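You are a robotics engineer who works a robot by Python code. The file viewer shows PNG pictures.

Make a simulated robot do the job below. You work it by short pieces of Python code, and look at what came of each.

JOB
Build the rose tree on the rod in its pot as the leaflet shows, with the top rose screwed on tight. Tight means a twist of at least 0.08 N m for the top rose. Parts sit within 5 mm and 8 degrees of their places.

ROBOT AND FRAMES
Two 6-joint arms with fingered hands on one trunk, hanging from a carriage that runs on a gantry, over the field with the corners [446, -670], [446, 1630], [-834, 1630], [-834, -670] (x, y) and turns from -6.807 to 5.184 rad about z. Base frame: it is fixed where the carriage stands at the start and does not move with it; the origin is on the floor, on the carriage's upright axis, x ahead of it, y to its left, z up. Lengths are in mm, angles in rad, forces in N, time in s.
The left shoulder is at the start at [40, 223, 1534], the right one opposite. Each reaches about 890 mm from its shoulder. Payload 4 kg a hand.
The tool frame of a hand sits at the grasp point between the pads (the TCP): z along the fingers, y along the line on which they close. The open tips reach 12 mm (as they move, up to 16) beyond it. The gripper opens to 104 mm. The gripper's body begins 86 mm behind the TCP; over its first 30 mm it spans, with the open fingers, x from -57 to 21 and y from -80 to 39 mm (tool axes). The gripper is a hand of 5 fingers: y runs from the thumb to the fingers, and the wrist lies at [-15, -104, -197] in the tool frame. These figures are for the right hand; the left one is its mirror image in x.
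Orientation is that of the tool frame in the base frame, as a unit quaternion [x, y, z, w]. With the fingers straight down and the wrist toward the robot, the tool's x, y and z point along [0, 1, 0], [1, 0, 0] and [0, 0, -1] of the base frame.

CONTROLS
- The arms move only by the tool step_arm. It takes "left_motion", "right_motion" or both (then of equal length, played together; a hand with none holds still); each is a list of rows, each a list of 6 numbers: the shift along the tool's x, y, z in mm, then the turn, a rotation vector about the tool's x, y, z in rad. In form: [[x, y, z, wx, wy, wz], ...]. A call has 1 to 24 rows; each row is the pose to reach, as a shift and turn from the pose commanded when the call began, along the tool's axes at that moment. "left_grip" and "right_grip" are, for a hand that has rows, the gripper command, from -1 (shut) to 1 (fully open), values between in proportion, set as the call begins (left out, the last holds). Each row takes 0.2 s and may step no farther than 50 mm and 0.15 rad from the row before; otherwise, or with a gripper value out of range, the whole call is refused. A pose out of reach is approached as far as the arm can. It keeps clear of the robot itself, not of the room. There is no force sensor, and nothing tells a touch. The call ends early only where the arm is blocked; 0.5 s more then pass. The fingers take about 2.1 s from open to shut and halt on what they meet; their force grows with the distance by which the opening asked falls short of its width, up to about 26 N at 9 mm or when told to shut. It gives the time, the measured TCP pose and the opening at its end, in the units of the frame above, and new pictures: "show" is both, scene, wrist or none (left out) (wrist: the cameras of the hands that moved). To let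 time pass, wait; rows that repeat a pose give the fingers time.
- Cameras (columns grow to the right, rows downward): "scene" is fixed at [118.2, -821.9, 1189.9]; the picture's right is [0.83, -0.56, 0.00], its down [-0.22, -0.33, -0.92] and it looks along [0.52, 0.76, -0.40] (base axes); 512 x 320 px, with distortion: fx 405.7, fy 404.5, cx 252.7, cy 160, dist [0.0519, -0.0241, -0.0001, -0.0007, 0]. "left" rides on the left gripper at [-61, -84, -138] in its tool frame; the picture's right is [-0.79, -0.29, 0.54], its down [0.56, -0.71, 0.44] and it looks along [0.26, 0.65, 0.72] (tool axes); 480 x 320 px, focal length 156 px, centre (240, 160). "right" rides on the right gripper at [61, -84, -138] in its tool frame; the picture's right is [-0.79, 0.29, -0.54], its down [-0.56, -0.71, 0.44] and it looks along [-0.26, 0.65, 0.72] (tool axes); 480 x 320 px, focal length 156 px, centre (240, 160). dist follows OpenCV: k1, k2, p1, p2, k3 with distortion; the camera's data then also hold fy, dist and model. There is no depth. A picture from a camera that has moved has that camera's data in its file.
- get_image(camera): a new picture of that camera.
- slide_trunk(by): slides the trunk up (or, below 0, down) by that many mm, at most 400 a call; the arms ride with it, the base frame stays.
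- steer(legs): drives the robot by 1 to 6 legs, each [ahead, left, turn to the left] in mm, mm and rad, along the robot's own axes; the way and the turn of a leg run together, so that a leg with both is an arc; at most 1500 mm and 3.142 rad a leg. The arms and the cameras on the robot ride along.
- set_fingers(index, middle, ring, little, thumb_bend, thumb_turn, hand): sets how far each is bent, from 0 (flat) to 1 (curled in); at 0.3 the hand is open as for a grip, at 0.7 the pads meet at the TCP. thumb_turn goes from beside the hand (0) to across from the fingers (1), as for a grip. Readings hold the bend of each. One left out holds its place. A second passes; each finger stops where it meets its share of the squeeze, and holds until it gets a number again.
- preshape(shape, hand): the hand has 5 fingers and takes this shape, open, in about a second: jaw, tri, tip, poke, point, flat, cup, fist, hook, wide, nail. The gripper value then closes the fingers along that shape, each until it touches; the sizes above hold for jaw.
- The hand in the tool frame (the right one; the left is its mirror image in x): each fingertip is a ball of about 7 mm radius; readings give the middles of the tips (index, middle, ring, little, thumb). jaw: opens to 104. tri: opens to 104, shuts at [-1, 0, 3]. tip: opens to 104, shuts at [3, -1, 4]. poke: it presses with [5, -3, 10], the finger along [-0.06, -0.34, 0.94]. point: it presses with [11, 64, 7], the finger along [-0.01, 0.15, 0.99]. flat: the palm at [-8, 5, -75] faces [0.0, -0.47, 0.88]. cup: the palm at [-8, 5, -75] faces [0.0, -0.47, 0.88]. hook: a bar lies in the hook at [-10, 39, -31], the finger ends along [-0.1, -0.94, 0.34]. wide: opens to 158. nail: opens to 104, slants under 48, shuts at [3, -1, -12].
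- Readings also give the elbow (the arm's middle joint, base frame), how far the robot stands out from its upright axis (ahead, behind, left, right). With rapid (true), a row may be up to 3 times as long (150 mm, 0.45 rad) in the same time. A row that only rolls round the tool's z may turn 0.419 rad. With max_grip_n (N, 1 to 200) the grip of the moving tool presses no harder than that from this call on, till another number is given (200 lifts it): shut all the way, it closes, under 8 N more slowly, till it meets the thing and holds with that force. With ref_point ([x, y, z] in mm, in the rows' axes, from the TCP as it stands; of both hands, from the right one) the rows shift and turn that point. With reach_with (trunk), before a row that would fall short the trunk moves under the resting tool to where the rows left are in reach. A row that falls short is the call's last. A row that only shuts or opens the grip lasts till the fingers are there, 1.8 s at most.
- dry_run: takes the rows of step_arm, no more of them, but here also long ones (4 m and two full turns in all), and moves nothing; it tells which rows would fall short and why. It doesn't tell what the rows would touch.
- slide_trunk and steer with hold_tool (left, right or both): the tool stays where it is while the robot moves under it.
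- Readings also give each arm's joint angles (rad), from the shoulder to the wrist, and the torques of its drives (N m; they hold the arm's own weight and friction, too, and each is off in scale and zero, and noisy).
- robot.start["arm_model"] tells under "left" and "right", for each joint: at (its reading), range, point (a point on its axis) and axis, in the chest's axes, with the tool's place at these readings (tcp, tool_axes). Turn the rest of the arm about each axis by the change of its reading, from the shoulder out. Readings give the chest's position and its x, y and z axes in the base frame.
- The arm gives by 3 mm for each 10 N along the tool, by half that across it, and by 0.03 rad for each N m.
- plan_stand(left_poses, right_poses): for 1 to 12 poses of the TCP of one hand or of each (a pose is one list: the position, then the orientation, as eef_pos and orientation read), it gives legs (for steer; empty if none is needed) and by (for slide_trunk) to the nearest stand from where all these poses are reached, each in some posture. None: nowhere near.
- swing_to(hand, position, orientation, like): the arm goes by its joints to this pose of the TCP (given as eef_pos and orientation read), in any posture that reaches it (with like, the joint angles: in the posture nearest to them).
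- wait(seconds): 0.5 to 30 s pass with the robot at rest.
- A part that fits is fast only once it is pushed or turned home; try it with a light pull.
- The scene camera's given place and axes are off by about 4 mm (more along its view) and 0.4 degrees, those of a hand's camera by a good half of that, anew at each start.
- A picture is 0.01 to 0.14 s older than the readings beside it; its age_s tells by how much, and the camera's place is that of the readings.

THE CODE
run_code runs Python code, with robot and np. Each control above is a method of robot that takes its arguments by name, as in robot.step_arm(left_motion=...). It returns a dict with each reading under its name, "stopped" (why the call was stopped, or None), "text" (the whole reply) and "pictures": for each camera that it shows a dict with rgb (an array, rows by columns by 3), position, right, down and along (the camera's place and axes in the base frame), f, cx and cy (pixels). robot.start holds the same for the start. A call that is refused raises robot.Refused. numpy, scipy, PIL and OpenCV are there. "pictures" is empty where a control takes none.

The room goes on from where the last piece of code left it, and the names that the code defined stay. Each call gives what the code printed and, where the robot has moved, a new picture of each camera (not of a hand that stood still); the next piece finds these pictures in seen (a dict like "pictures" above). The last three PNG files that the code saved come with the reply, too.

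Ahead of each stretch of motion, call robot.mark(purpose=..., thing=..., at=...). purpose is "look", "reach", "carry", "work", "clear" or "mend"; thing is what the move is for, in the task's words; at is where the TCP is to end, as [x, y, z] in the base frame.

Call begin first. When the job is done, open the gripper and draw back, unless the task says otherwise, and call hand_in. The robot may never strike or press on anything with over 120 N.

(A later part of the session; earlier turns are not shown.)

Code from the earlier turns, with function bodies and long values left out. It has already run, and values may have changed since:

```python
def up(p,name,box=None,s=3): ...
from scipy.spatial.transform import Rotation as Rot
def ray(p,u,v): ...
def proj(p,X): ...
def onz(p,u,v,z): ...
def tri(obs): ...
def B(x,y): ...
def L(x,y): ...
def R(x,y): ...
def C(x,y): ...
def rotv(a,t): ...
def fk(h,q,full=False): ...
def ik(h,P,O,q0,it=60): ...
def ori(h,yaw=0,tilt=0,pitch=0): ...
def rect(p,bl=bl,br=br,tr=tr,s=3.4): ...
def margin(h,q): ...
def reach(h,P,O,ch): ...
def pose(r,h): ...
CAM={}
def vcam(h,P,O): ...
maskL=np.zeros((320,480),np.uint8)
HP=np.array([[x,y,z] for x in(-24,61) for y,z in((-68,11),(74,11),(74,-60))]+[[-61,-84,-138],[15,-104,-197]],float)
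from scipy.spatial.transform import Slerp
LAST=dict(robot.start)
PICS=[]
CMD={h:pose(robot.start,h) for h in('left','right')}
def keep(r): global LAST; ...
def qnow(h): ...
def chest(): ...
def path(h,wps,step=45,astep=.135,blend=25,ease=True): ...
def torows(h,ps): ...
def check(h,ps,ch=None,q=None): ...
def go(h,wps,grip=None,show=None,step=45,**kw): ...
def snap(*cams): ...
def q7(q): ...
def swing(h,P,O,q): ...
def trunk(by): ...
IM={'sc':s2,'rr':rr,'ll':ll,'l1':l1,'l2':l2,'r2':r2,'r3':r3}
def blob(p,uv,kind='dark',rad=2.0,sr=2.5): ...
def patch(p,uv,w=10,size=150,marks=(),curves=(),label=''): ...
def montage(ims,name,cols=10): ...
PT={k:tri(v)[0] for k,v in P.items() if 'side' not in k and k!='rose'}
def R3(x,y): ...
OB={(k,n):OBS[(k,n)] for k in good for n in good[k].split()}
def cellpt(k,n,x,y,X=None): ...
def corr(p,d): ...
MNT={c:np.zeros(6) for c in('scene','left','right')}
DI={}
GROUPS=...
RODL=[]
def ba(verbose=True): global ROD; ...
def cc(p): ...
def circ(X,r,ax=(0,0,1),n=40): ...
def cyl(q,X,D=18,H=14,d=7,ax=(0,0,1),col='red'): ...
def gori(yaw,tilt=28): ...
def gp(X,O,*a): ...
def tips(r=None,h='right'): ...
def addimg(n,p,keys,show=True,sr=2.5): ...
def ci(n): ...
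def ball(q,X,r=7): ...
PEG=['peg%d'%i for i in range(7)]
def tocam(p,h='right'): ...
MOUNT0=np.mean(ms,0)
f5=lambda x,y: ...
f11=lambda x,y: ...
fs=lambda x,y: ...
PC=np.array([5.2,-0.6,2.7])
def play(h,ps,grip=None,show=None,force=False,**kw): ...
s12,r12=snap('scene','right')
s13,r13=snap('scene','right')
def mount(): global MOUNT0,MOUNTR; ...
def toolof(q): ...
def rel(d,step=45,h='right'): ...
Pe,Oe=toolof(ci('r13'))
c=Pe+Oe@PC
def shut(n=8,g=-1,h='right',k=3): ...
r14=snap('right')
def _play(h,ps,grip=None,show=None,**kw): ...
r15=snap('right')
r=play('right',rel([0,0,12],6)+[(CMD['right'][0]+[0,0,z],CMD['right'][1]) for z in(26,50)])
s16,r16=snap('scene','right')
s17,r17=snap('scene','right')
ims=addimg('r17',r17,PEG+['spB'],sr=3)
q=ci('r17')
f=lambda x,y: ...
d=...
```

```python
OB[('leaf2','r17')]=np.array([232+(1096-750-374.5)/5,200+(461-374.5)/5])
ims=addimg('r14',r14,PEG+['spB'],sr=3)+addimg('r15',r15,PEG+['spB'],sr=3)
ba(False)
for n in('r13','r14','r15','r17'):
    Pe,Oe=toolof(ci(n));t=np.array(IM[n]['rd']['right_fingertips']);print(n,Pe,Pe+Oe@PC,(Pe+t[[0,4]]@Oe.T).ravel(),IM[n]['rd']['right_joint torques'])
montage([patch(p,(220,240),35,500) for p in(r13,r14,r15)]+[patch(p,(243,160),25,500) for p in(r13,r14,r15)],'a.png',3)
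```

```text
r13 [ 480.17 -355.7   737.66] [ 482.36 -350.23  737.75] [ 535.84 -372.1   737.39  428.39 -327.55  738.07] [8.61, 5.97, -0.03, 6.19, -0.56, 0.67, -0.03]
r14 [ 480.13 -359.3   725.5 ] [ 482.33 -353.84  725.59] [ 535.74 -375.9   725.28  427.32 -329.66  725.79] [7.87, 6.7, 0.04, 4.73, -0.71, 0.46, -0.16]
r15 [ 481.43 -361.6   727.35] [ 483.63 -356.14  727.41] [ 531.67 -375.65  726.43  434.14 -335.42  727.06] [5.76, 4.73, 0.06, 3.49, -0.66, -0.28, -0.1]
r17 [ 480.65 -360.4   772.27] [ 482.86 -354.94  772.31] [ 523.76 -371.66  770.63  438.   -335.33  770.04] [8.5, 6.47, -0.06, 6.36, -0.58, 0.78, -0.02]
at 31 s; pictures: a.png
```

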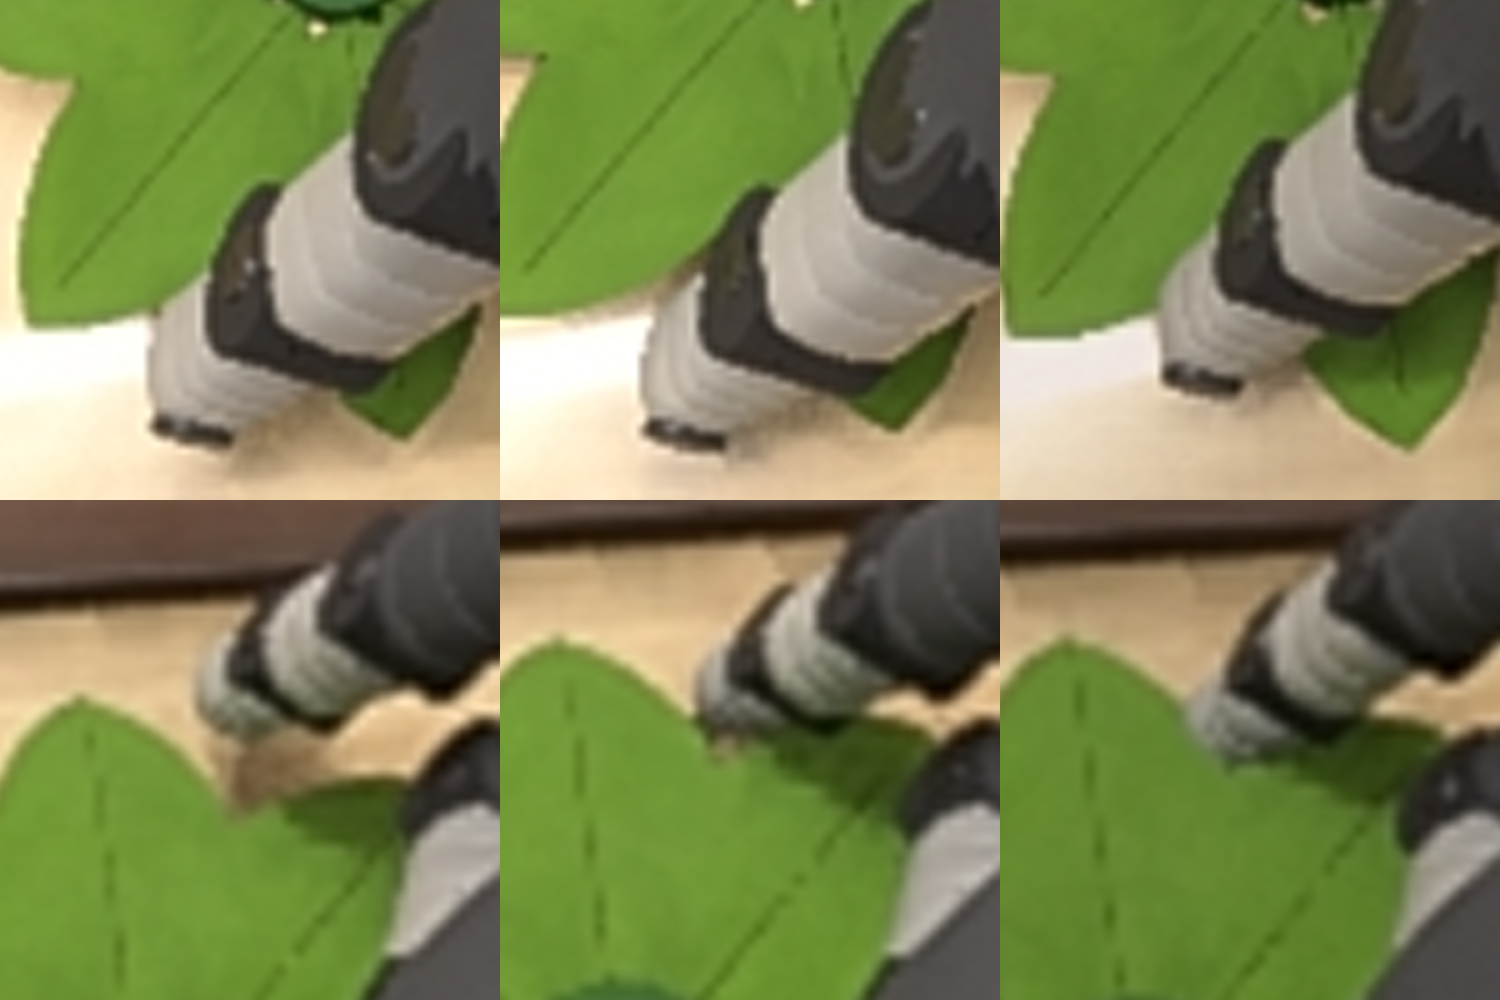

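```python
L0=PT['leaf2'].copy()
for yaw in(-30,-10,15,30,45):
    print(yaw,[round(float(reach('right',X,ori('right',yaw,0),chest())[0]),2) for X in([472,-350,716],[482,-152,1050],[482,-152,1000])])
robot.mark(purpose='mend',thing='leaves',at=[472,-350,718])
r=keep(robot.preshape(shape='nail',hand='right'))
O=ori('right',12,0)
ps=path('right',[(np.array([471,-352,750.]),O,20)]);print(check('right',ps))
r=play('right',ps,grip=-0.385,max_grip_n=20);print(r['right_fingertips'],r['right_bend'])
s18,r18=snap('scene','right');print(tips())
montage([patch(r18,(232,195),40,750,curves=[(ball(cc(r18),t),'cyan') for t in tips()]+cyl(cc(r18),L0,22,4)),patch(s18,(270,255),35,750,curves=[(ball(cc(s18),t),'cyan') for t in tips()])],'a.png')
```

```text
-30 [0.4, -1.0, -1.0]
-10 [0.36, -1.0, -1.0]
15 [0.51, -1.0, 0.06]
30 [0.64, 0.22, 0.27]
45 [0.51, 0.19, 0.34]
(0.45, 0.14, array([ 0.07,  0.22,  1.21,  0.51, -0.69, -0.45]))
right t 33.7 at [ 471.5 -350.9  752.3] err [0.5 1.1 2.3] [1. 7. 4.] w 31.0
[[8.2, 20.6, -11.9], [-10.0, -3.5, -48.1], [-26.1, -6.9, -55.9], [-42.2, -9.6, -61.3], [0.4, -23.4, -14.3]] [0.71, 0.93, 0.95, 0.96, 0.5, 1.0]
[[ 489.98 -338.52  764.08]
 [ 448.65 -355.48  766.76]]
at 34 s; pictures: scene, right, a.png
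```

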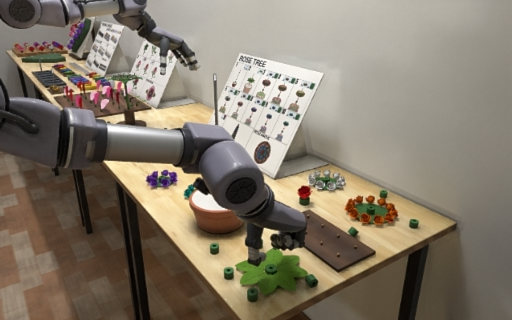

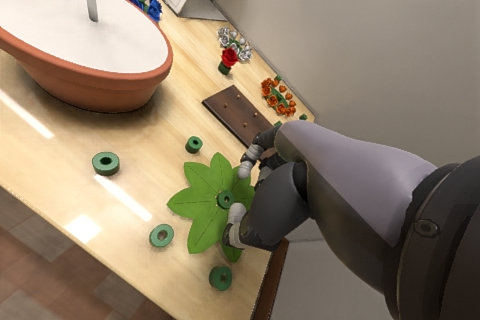

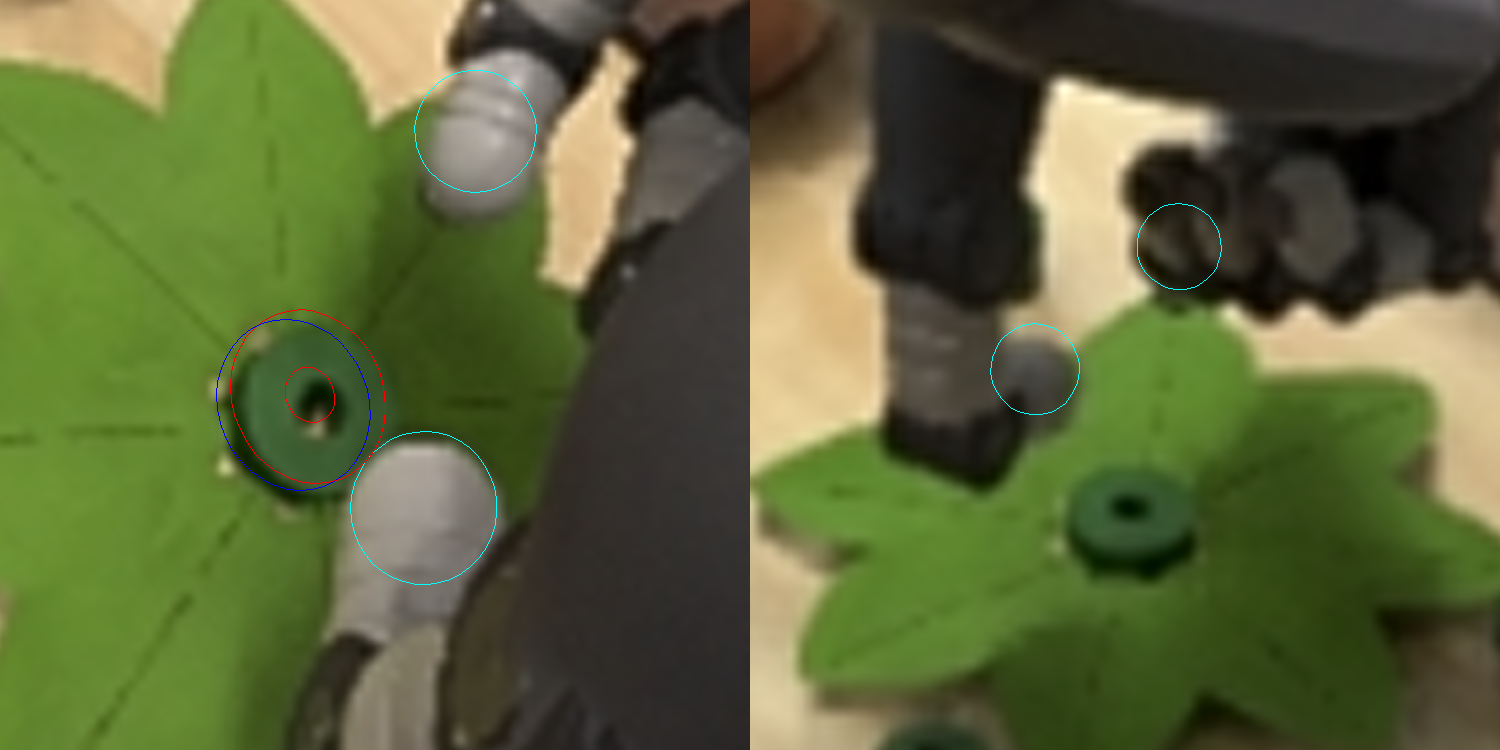

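```python
Pp,Oo=pose(LAST,'right')
fh=lambda x,y:(232+(x-374.5)*80/750,195+(y-374.5)*80/750);fs=lambda x,y:(270+(x-750-374.5)*70/750,255+(y-374.5)*70/750)
for a,b in[((425,508),(1033,385)),((375,700),(950,445))]:
    X,e=tri([(cc(r18),*fh(*a)),(cc(s18),*fs(*b))]);print(X,e,Oo.T@(X-Pp))
montage([patch(r18,(245,215),40,750),patch(s18,(262,248),20,750)],'a.png')
```

```text
[ 448.7 -356.1  764.9] [0.9, 0.9] [ -0.22 -23.47 -12.44]
[ 430.4 -361.   764.7] [1.8, 1.8] [ -1.12 -42.39 -12.11]
at 34 s; pictures: a.png
```

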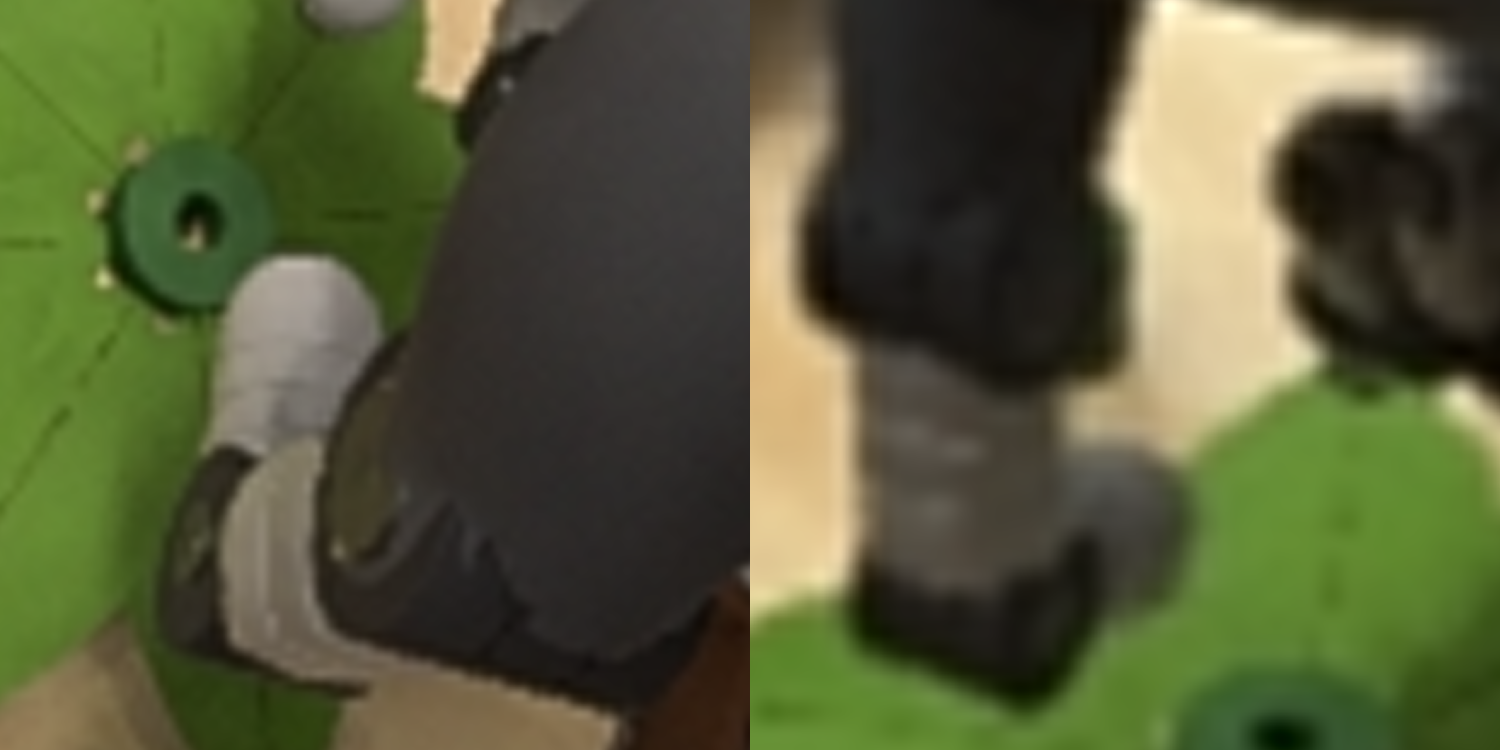

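```python
ims=addimg('r18',r18,['peg0','peg1','peg3','peg4','spB','spA'],sr=3)
OB[('leaf2','r18')]=np.array([245+(198-374.5)*80/750,215+(222-374.5)*80/750])
del OB[('leaf2','r17')]; OB[('leaf2','r16')]=np.array([232+(1096-750-374.5)/5,200+(461-374.5)/5]);addimg('r16',r16,PEG+['spB'],sr=3)
ba(False);print(PT['leaf2'],DI['r18'])
Pe,Oe=toolof(ci('r18'));PCL=np.array([4.0,-1.4,-12.6]);c=Pe+Oe@PCL;d=np.r_[PT['leaf2'][:2],729.3]-c;print(c,d)
p0,O=CMD['right']
r=play('right',path('right',[(p0+d+[0,0,10],O,15),(p0+d,O,5)]));print(tips(),r['right_joint torques'])
s19,r19=snap('scene','right')
montage([patch(r19,(236,190),35,750,curves=cyl(cc(r19),PT['leaf2'],22,4)),patch(s19,(266,266),22,750)],'a.png');montage(ims,'b.png')
```

```text
[ 472.68 -350.59  727.03] [-0.31 -0.78 -0.01  0.29  0.09 -3.47]
[ 469.17 -347.77  763.12] [  3.5   -2.82 -33.82]
right t 34.9 at [ 476.  -351.9  719.3] err [1.5  2.92 3.12] [4. 5. 0.] w 31.4
[[ 494.52 -339.73  731.56]
 [ 452.37 -356.89  732.19]] [8.72, 4.53, -0.16, 4.4, -0.32, 0.29, -0.05]
at 35 s; pictures: scene, right, a.png, b.png
```

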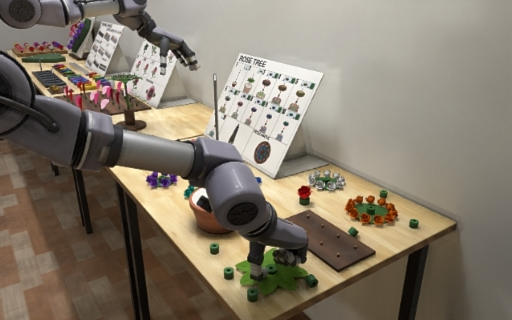

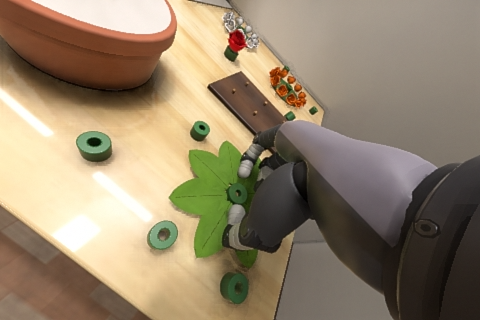

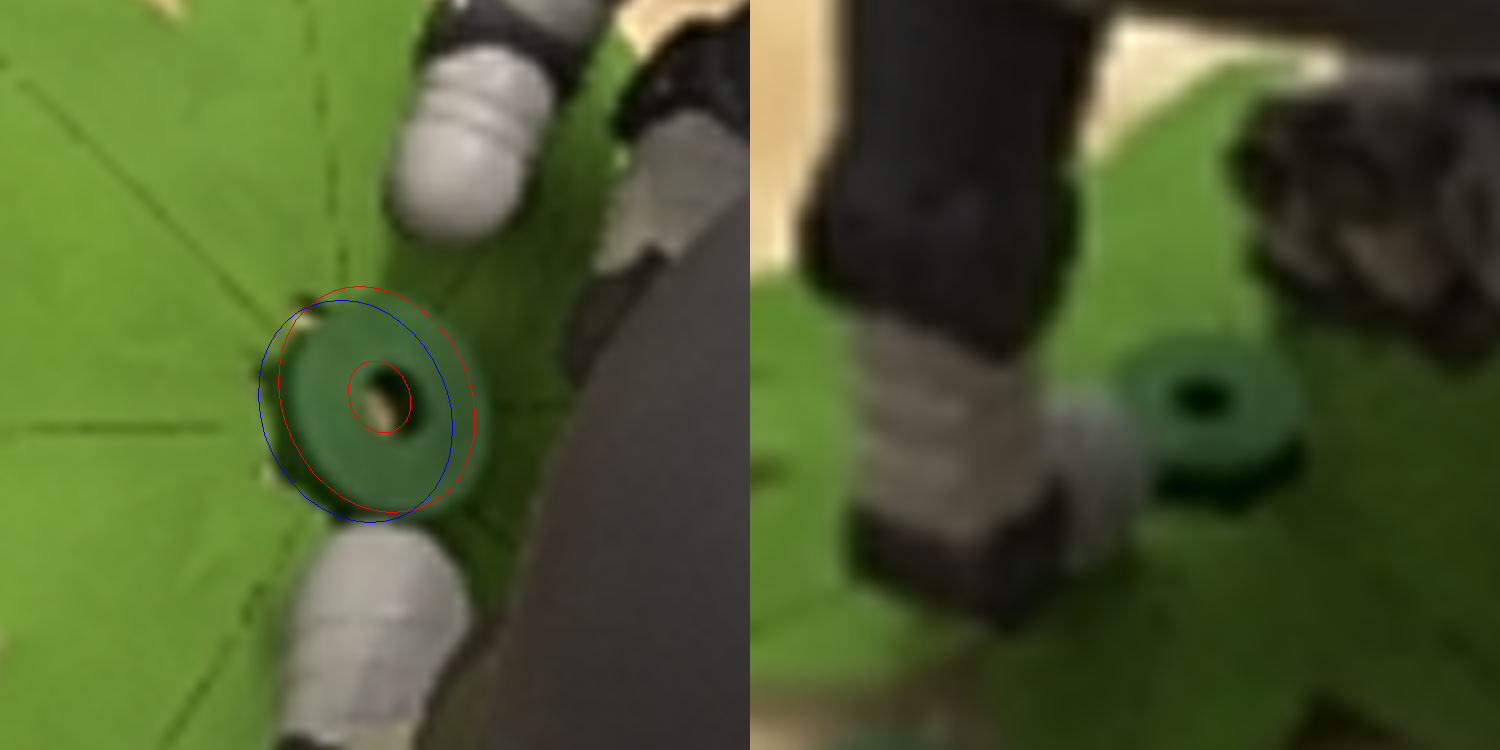

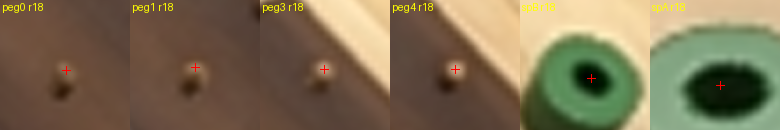

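```python
del OB[('spA','r18')]
print(r18['rd']['right_joint torques'],r19['rd']['right_joint torques'])
shut(5,k=5);print(LAST['right_joint torques'],tips())
s20,r20=snap('scene','right')
montage([patch(r20,(236,190),35,750,curves=cyl(cc(r19),PT['leaf2'],22,4)),patch(s20,(266,266),22,750)],'a.png')
```

```text
[9.55, 5.25, 0.05, 6.74, -0.52, 0.49, 0.03] [8.72, 4.53, -0.16, 4.4, -0.32, 0.29, -0.05]
right t 37.2 at [ 477.  -352.   718.9] err [2.5  2.82 2.72] [4. 5. 0.] w 15.4
[  7.6  12.1 -12.1] [  0.4 -18.3 -13.7] mid [  4.   -3.1 -12.9] dist 31.3
[8.06, 4.74, 0.14, 4.9, -0.63, 0.22, 0.0] [[ 487.31 -342.09  730.99]
 [ 459.08 -355.47  732.67]]
at 37 s; pictures: scene, right, a.png
```

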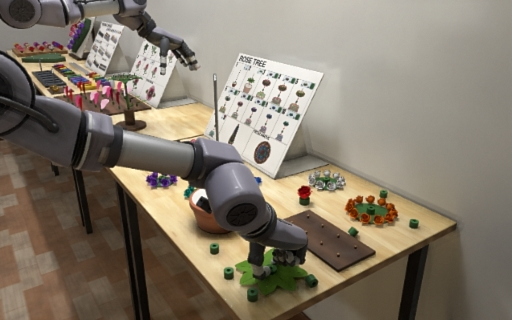

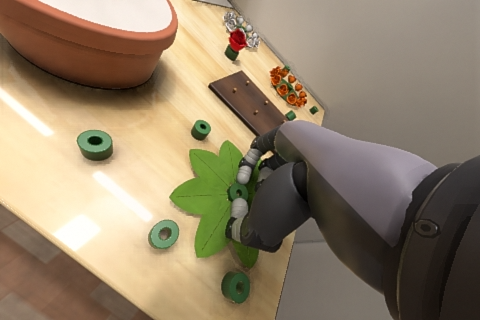

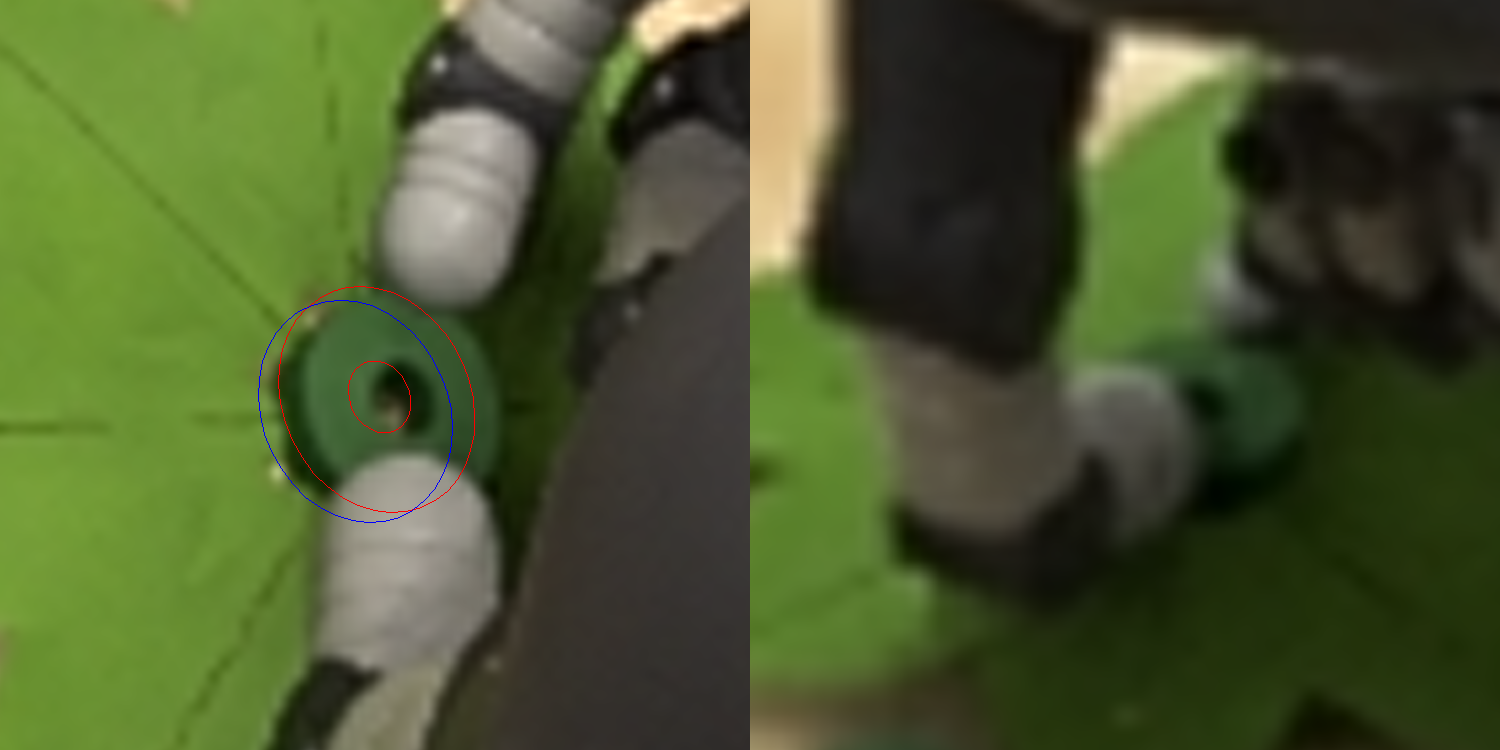

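```python
robot.mark(purpose='carry',thing='leaves',at=[482,-152,1010])
r=play('right',rel([0,0,32],8));print(r['right_fingertips'])
s21,r21=snap('scene','right')
montage([patch(r21,(236,190),35,750,curves=cyl(cc(r19),PT['leaf2'],22,4)),patch(s21,(266,256),45,750)],'a.png')
```

```text
right t 38.5 at [ 475.  -352.7  749.1] err [0.5  2.12 0.92] [2. 9. 3.] w 13.0
[[7.6, 12.1, -12.1], [-9.9, -1.8, -56.7], [-27.1, -5.1, -63.6], [-43.5, -8.0, -69.2], [-0.2, -17.3, -13.5]]
at 38 s; pictures: scene, right, a.png
```

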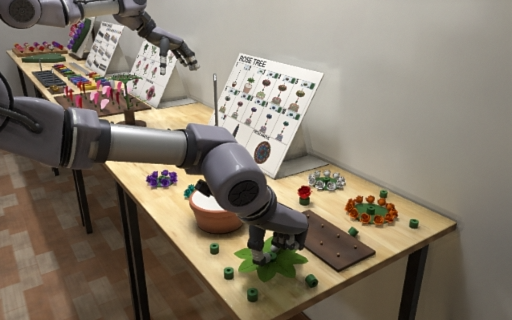

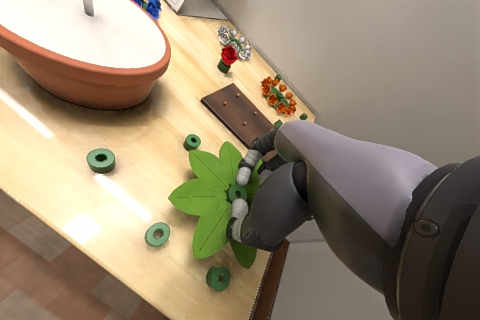

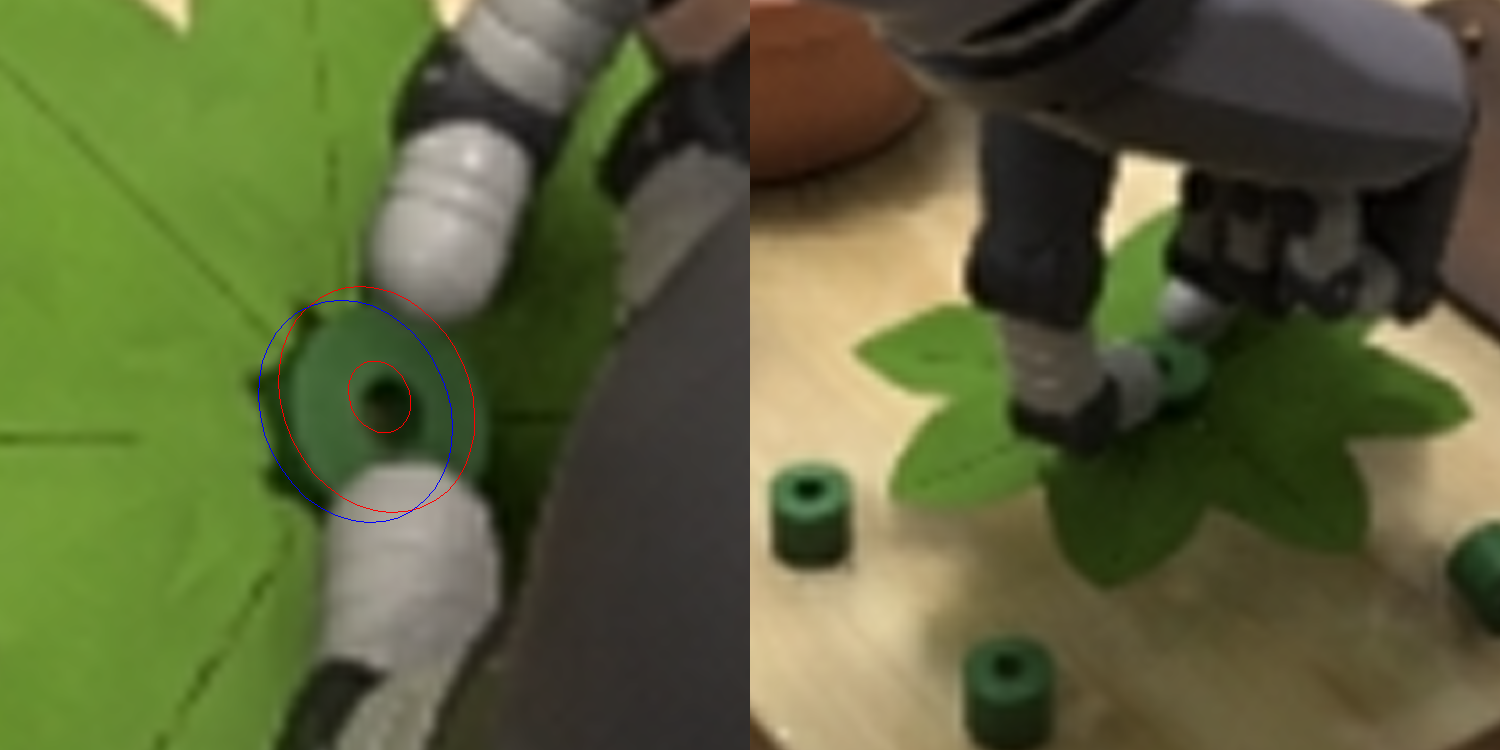

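```python
RT=PT['rodtop'].copy();print(RT,chest())
rng=np.random.default_rng(1);best=[]
RP=np.array([RT+[dx,dy,z] for z in(-120,0,50) for dx,dy in((0,0),(45,35),(-45,-35))])
for i in range(150000):
    a=(rng.uniform(-70,20),rng.uniform(0,70),rng.uniform(-60,20));O=ori('left',*a)
    cp=np.array([rng.uniform(250,420),rng.uniform(0,160),rng.uniform(1030,1075)]);Pp=cp-O@CAM['left'][0]
    W=Pp+HP@O.T
    if W[:,0].max()>540 or W[:,1].min()<10 or W[:,2].min()<900: continue
    c=vcam('left',Pp,O)
    if ((RP-c['position'])@c['along']).min()<30: continue
    uv=proj(c,RP)
    if not((uv[:,0]>5)&(uv[:,0]<475)&(uv[:,1]>5)&(uv[:,1]<315)).all() or maskL[uv[:,1].astype(int),uv[:,0].astype(int)].any(): continue
    v=(RT-cp)[:2];v/=np.linalg.norm(v);t=np.array([-v[1],v[0],0]);res=np.linalg.norm(proj(c,RT+t)-proj(c,RT))
    best.append((res*abs(v[0]*.878-v[1]*.478),Pp,a,cp))
best.sort(key=lambda b:-b[0]);n=0
for b in best[:600]:
    m,q=reach('left',b[1],ori('left',*b[2]),chest())
    if m>0.08:
        print(round(b[0],2),b[1].round(),np.round(b[2]),b[3].round(),round(m,2),q);n+=1
        if n>12: break
print(len(best))
```

```text
[ 483.51 -151.76 1038.11] [  -0.9    0.1 1409.2]
0.98 [441.  94. 979.] [-16.  20. -42.] [ 281.   96. 1044.] 0.18 [-0.39 -0.31  2.1   0.75 -0.58 -0.7 ]
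0.96 [416.  73. 995.] [-13.  35. -53.] [ 250.   68. 1043.] 0.16 [-0.52 -0.32  2.1   1.32 -0.38 -0.99]
0.93 [ 448.  104. 1005.] [-18.  18. -43.] [ 286.  110. 1065.] 0.16 [-0.37 -0.27  2.16  0.72 -0.64 -0.66]
0.93 [449.  76. 972.] [-18.  21. -34.] [ 299.   89. 1056.] 0.1 [-0.31 -0.35  2.07  0.57 -0.74 -0.57]
0.92 [414. 124. 994.] [-13.  18. -39.] [ 256.  119. 1064.] 0.09 [-0.47 -0.29  2.22  0.64 -0.61 -0.59]
0.9 [ 418.   73. 1007.] [-18.  48. -58.] [ 252.   85. 1054.] 0.24 [-0.5  -0.23  2.08  1.56 -0.36 -0.91]
0.89 [ 420.   76. 1005.] [-19.  38. -59.] [ 252.   83. 1041.] 0.25 [-0.49 -0.18  2.06  1.66 -0.36 -1.14]
0.89 [ 431.   88. 1015.] [-16.  35. -49.] [ 269.   99. 1072.] 0.15 [-0.45 -0.29  2.16  0.96 -0.52 -0.61]
0.89 [ 455.   73. 1024.] [-21.  19. -49.] [ 289.   85. 1069.] 0.12 [-0.36 -0.34  2.15  0.87 -0.63 -0.83]
0.89 [ 431.   98. 1000.] [-21.  31. -57.] [ 262.  109. 1035.] 0.25 [-0.45 -0.1   2.07  1.54 -0.37 -1.06]
0.89 [ 432.   62. 1004.] [-20.  44. -57.] [ 267.   79. 1049.] 0.27 [-0.45 -0.24  2.04  1.47 -0.41 -0.9 ]
0.88 [457.  92. 989.] [-24.  32. -54.] [ 291.  116. 1033.] 0.32 [-0.34 -0.09  1.99  1.36 -0.45 -0.87]
0.88 [455.  71. 991.] [-19.  25. -39.] [ 300.   91. 1065.] 0.14 [-0.32 -0.33  2.09  0.69 -0.71 -0.58]
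1449
at 38 s; pictures: none, as the robot has not moved
```

```python
def resample(h,ps,n):
    pts=[CMD[h]]+ps;T=np.arange(len(pts));sl=Slerp(T,Rot.from_matrix([p[1] for p in pts]));Ps=np.array([p[0] for p in pts])
    return [(np.array([np.interp(t,T,Ps[:,k]) for k in range(3)]),sl(min(t,T[-1])).as_matrix()) for t in np.linspace(0,T[-1],n+1)[1:]]
def both(pl,pr,**kw):
    n=max(len(pl),len(pr));pl=resample('left',pl,n) if len(pl)<n else pl;pr=resample('right',pr,n) if len(pr)<n else pr
    a,b=check('left',pl),check('right',pr);print(n,a,b);assert a[0]>0 and b[0]>0
    r=keep(robot.step_arm(left_motion=torows('left',pl),right_motion=torows('right',pr),**kw));CMD['left']=pl[-1];CMD['right']=pr[-1]
    for h in CMD: print(h,r['time'],pose(r,h)[0],pose(r,h)[0]-CMD[h][0],r[h+'_gripper_width'])
    if r['stopped'] or 'out of reach' in r['text']: print(r['text'])
    return r
LPARK=(np.array([441,94,979.]),ori('left',-16,20,-42))
Ot=ori('right',34,0)
pl=path('left',[LPARK]);pr=path('right',[(np.array([478,-335,800.]),ori('right',16,0),22),(np.array([490,-280,1020.]),ori('right',32,0),32),(np.array([500,-245,1052.]),Ot,20)])
r=both(pl,pr)
s22,r22,l22=snap('scene','right','left')
montage([patch(r22,(190,190),90,750,marks=[(proj(cc(r22),RT)[0],'red')]),patch(l22,proj(cc(l22),RT)[0],60,750,marks=[(proj(cc(l22),RT)[0],'red')])],'a.png');up(s22,'b.png',(150,20,350,160),s=6)
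```

```text
13 (0.19, 0.18, array([-0.39, -0.3 ,  2.1 ,  0.76, -0.58, -0.7 ])) (0.28, 0.1, array([ 0.24,  0.15,  2.04,  0.49, -1.69, -0.38]))
left 41.3 [466.5 130.6 975.1] [25.5 36.6 -3.9] 103.8
right 41.3 [ 497.  -259.  1040.6] [ -3.  -14.  -11.4] 13.0
time: 41.3
left_eef_pos: [466.5, 130.6, 975.1]
left_orientation: [0.696, 0.623, 0.06, 0.351]
left_gripper_width: 103.8
left_shape: jaw
left_bend: [0.3, 0.3, 0.3, 0.3, 0.3, 0.98]
left_fingertips: [[-10.8, 58.4, 2.9], [10.0, 59.6, 3.9], [31.5, 58.6, 0.4], [55.6, 55.2, -18.3], [-0.1, -59.3, 2.3]]
left_joint angles: [-0.3, -0.197, 0.0, 2.054, 0.59, -0.607, -0.424]
left_joint torques: [1.55, -2.84, -1.77, 5.29, -0.09, 0.88, 0.23]
left_elbow: [-29.5, 157.6, 1078.5]
left hand out of reach, approached as far as the arm can: row 12 (row 12: the arm would meet the robot's body; short by 18.0 mm and 0.035 rad)
right_eef_pos: [497.0, -259.0, 1040.6]
right_orientation: [0.476, 0.88, -0.001, -0.001]
right_gripper_width: 13.0
right_shape: nail
right_bend: [0.74, 1.0, 1.0, 1.0, 0.5, 1.0]
right_fingertips: [[7.6, 12.1, -12.1], [-9.9, -1.8, -56.7], [-27.1, -5.1, -63.6], [-43.5, -8.0, -69.2], [0.3, -17.3, -14.1]]
right_joint angles: [0.209, 0.202, 0.0, 2.032, 0.525, -1.635, -0.365]
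right_joint torques: [11.68, 3.75, 0.27, 6.16, -0.25, 0.55, 0.0]
right_elbow: [141.7, -293.2, 1086.9]
left joints allow a turn about the tool's z of: [2.443, 0.0]
right joints allow a turn about the tool's z of: [0.873, -0.873]
trunk travel left (down, up): [-582.0, 218.0]
robot x, y, heading: [0.9, -1.4, -0.002]
stands out: [551.0, 94.0, 288.0, 376.0]
chest position: [-0.8, 0.2, 1409.2]
chest axes: [[1.0, 0.0, -0.0001], [0.0, 1.0, 0.0001], [0.0001, -0.0001, 1.0]]
at 41 s; pictures: scene, right, left, a.png, b.png
```

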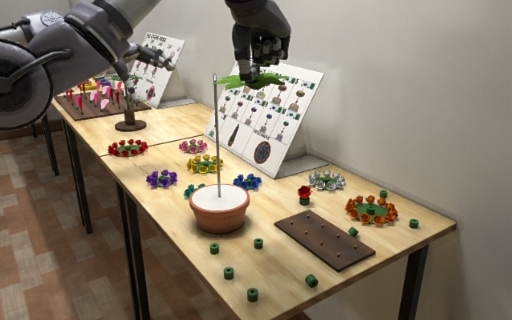

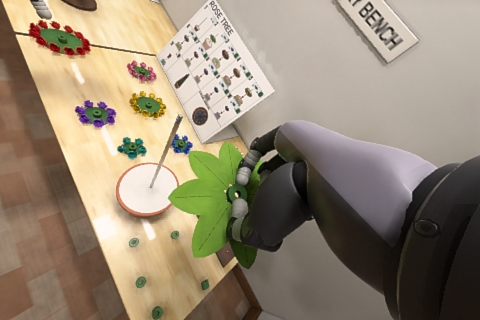

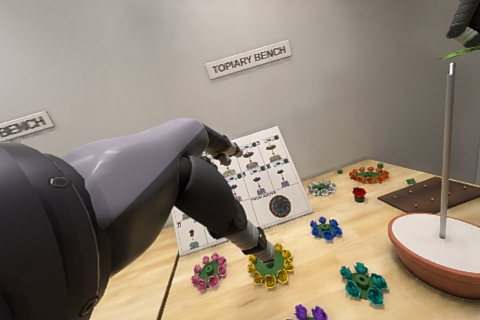

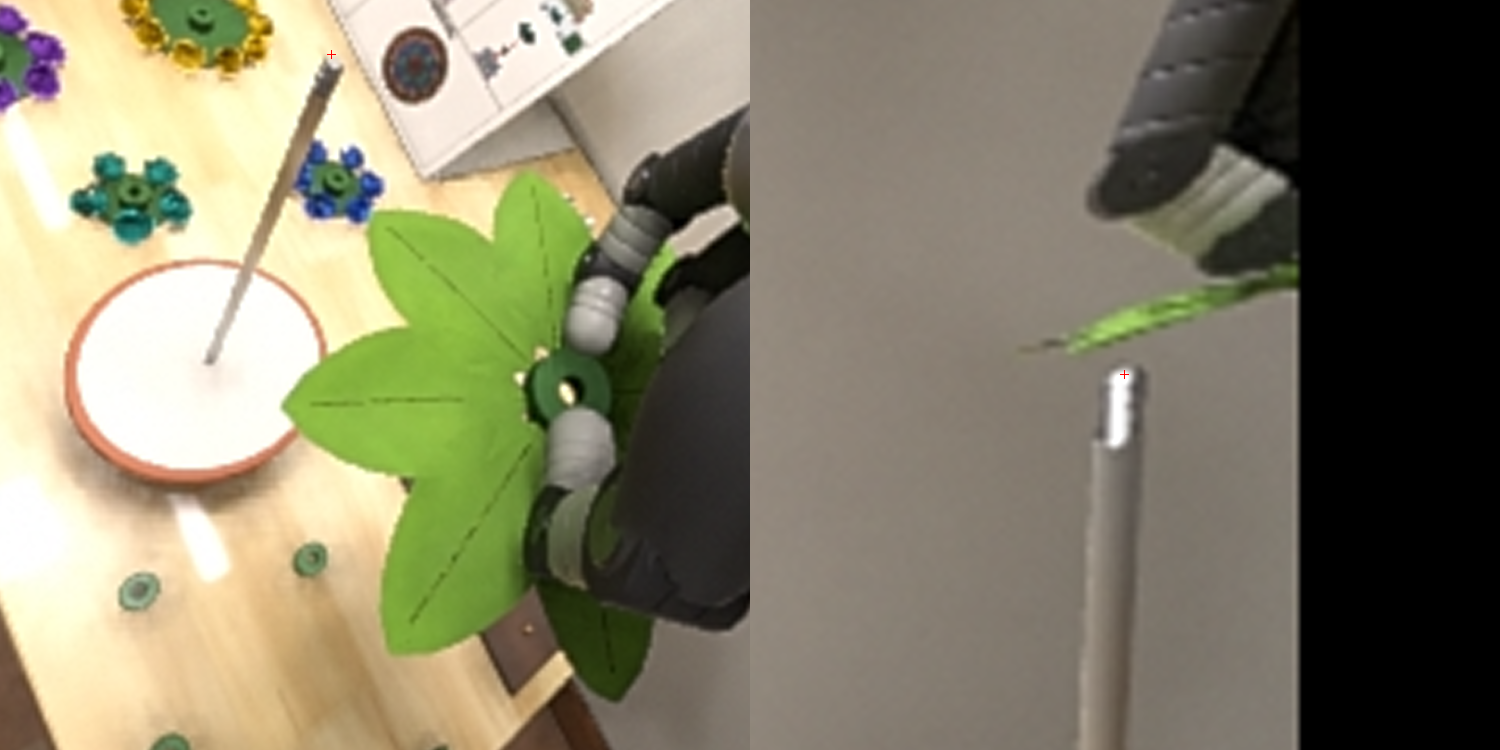

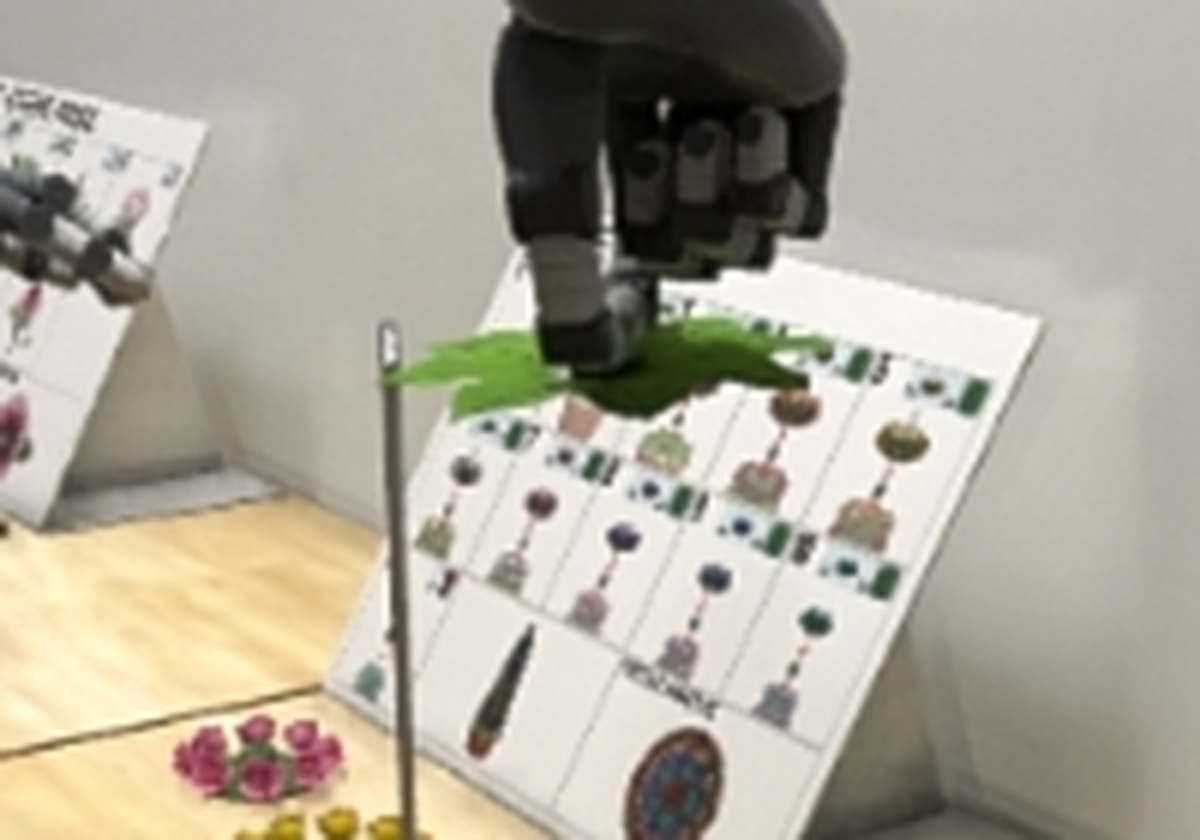

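```python
CMD['right']=pr[11] if len(pr)==13 else resample('right',pr,13)[11];CMD['left']=pose(LAST,'left');print(len(pr),CMD['right'][0],pose(LAST,'right')[0])
from scipy.ndimage import map_coordinates
def rodline(p,q,zs,xy=None,D=6):
    out=[];xy=PT['rodtop'][:2] if xy is None else xy;g=p['rgb'].astype(float)
    for z in zs:
        X=np.r_[xy,z];a,b=proj(q,np.array([X,X+[0,0,5]]));t=(b-a)/np.linalg.norm(b-a);n=np.array([-t[1],t[0]])
        if not(6<a[0]<g.shape[1]-6 and 6<a[1]<314): continue
        v=(X-q['position']);s=np.cross(v,[0,0,1]);s/=np.linalg.norm(s);hw=abs((proj(q,X+s*D/2)[0]-a)@n)
        o=np.arange(-hw-4,hw+4,.1);pr_=0
        for k in(-1,0,1):
            pts=a+np.outer(o,n)+k*t;pr_=pr_+np.stack([map_coordinates(g[...,c],[pts[:,1],pts[:,0]],order=3,mode='nearest') for c in range(3)],1)
        gr=np.linalg.norm(np.gradient(pr_,axis=0),axis=1)
        cs=np.arange(-2.5,2.5,.05);sc_=np.sqrt(np.interp(cs-hw,o,gr)*np.interp(cs+hw,o,gr));c=cs[sc_.argmax()]
        out.append((z,a+c*n,c,sc_.max()))
    return out
ims=addimg('r22',r22,['teal','blue','purple','yellow','pink'],sr=2.5)+addimg('l22',l22,['teal','blue','pink'],sr=3)
OB[('rodtop','r22')]=np.array([190+(331-374.5)*.24,190+(66-374.5)*.24]);OB[('rodbase','r22')]=np.array([190+(211-374.5)*.24,190+(359-374.5)*.24])
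u=proj(cc(l22),RT)[0];OB[('rodtop','l22')]=u+np.array([377-374.5,367-374.5])*.16
for n,zs in(('r22',[800,830,900,980,1000,1015]),('l22',[790,820,900,950,1000,1015]),('sc',[790,900,1000,1015]),('r11',[790,810,830,860]),('r10',[790,810,830,860]),('r12',[790,820,850])):
    if n not in IM: IM[n]=r12
    for z,uv,c,s in rodline(s22 if n=='sc' else IM[n],ci(n),zs):
        print(n,z,round(c,2),round(s,1));ims.append(patch(s22 if n=='sc' else IM[n],uv,9,130,[(uv,'red')],label='%s %d'%(n,z)))
        if s>2: RODL.append((n,uv))
montage(ims,'a.png',12)
```

```text
13 [ 496.18 -258.38 1039.76] [ 497.  -259.  1040.6]
r22 800 0.6 28.2
r22 830 0.5 25.7
r22 900 -0.1 14.9
r22 980 1.1 43.1
r22 1000 1.0 29.8
r22 1015 1.1 60.6
l22 790 1.1 25.2
l22 820 0.45 21.3
l22 900 0.2 8.4
l22 950 0.1 15.5
l22 1000 -0.1 17.8
l22 1015 -0.0 10.0
sc 790 0.1 40.2
sc 900 -0.1 51.4
sc 1000 -0.2 37.6
sc 1015 -0.0 35.8
r11 790 0.4 30.7
r11 810 0.4 47.2
r11 830 0.15 11.3
r10 790 0.4 31.2
r10 810 1.0 39.1
r10 830 0.6 53.0
r12 790 -0.85 33.9
r12 820 -0.75 22.0
r12 850 -0.6 17.8
at 41 s; pictures: a.png
```

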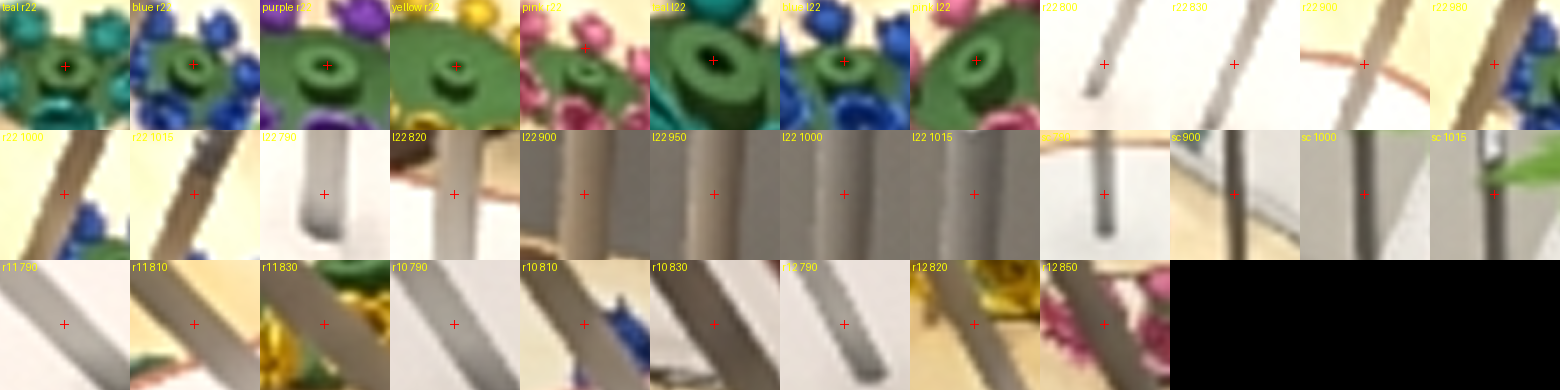

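```python
del OB[('pink','r22')]
OB[('rodbase','l22')]=RODL[6][1]+(np.array([322-260,233-130])-64.5)*18/130
ba(False);RT=PT['rodtop'].copy();print(RT,PT['rodbase'],DI['r22'],DI['l22'],MNT)
def mcam(): return corr(dict(position=MOUNT0,right=MOUNTR[0],down=MOUNTR[1],along=MOUNTR[2],f=155.8,cx=240.,cy=160.),MNT['right'])
print(mount(),MOUNT0)
# hub top in the tool frame when it was picked
addimg('r19',r19,['peg0','peg1','peg3','spB'],sr=3);OB[('leaf2','r19')]=np.array([236+(391-374.5)*70/750,190+(403-374.5)*70/750]);ba(False)
Pe,Oe=toolof(ci('r19'));H0=Oe.T@(PT['leaf2']-Pe);print('hub at pick',H0)
def atdepth(uv,X0,up):
    o,d=ray(mcam(),*uv);return o+d*((X0-o)@up)/(d@up)
for zz in(0,1):
    Hh=atdepth((236+(390-374.5)*70/750,190+(412-374.5)*70/750),H0+[0,0,zz],np.array([0,0,-1.]));print(Hh)
m=mcam();tipsL=[Hh+[0,0,4]+65*np.array([np.sin(a),np.cos(a),0]) for a in np.radians(np.arange(8)*45-12+.7)]
montage([patch(r22,(236,192),20,750,curves=cyl(m,Hh,22,8,ax=(0,0,-1))),patch(r22,(225,200),75,750,marks=[(proj(m,t)[0],'red') for t in tipsL])],'a.png')
```

```text
[ 483.42 -152.98 1038.51] [ 483.37 -153.04  779.14] [-0.08 -1.04 -0.4   0.53  0.27  0.5 ] [ 0.08  0.27  0.02  0.49  0.92 -0.36] {'scene': array([-1.87,  2.88,  2.51, -1.74,  0.83, -0.38]), 'left': array([ 2.92, -0.27, -0.59, -3.48,  0.66, -1.76]), 'right': array([ 0.57, -2.56,  1.88,  4.6 ,  0.54,  4.32])}
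(array([0.86, 1.03, 0.71]), 20) [  59.73  -83.42 -138.53]
hub at pick [ 2.25 -1.66 -7.96]
[ 2.12 -2.61 -7.96]
[ 1.68 -2.02 -6.96]
at 41 s; pictures: a.png
```

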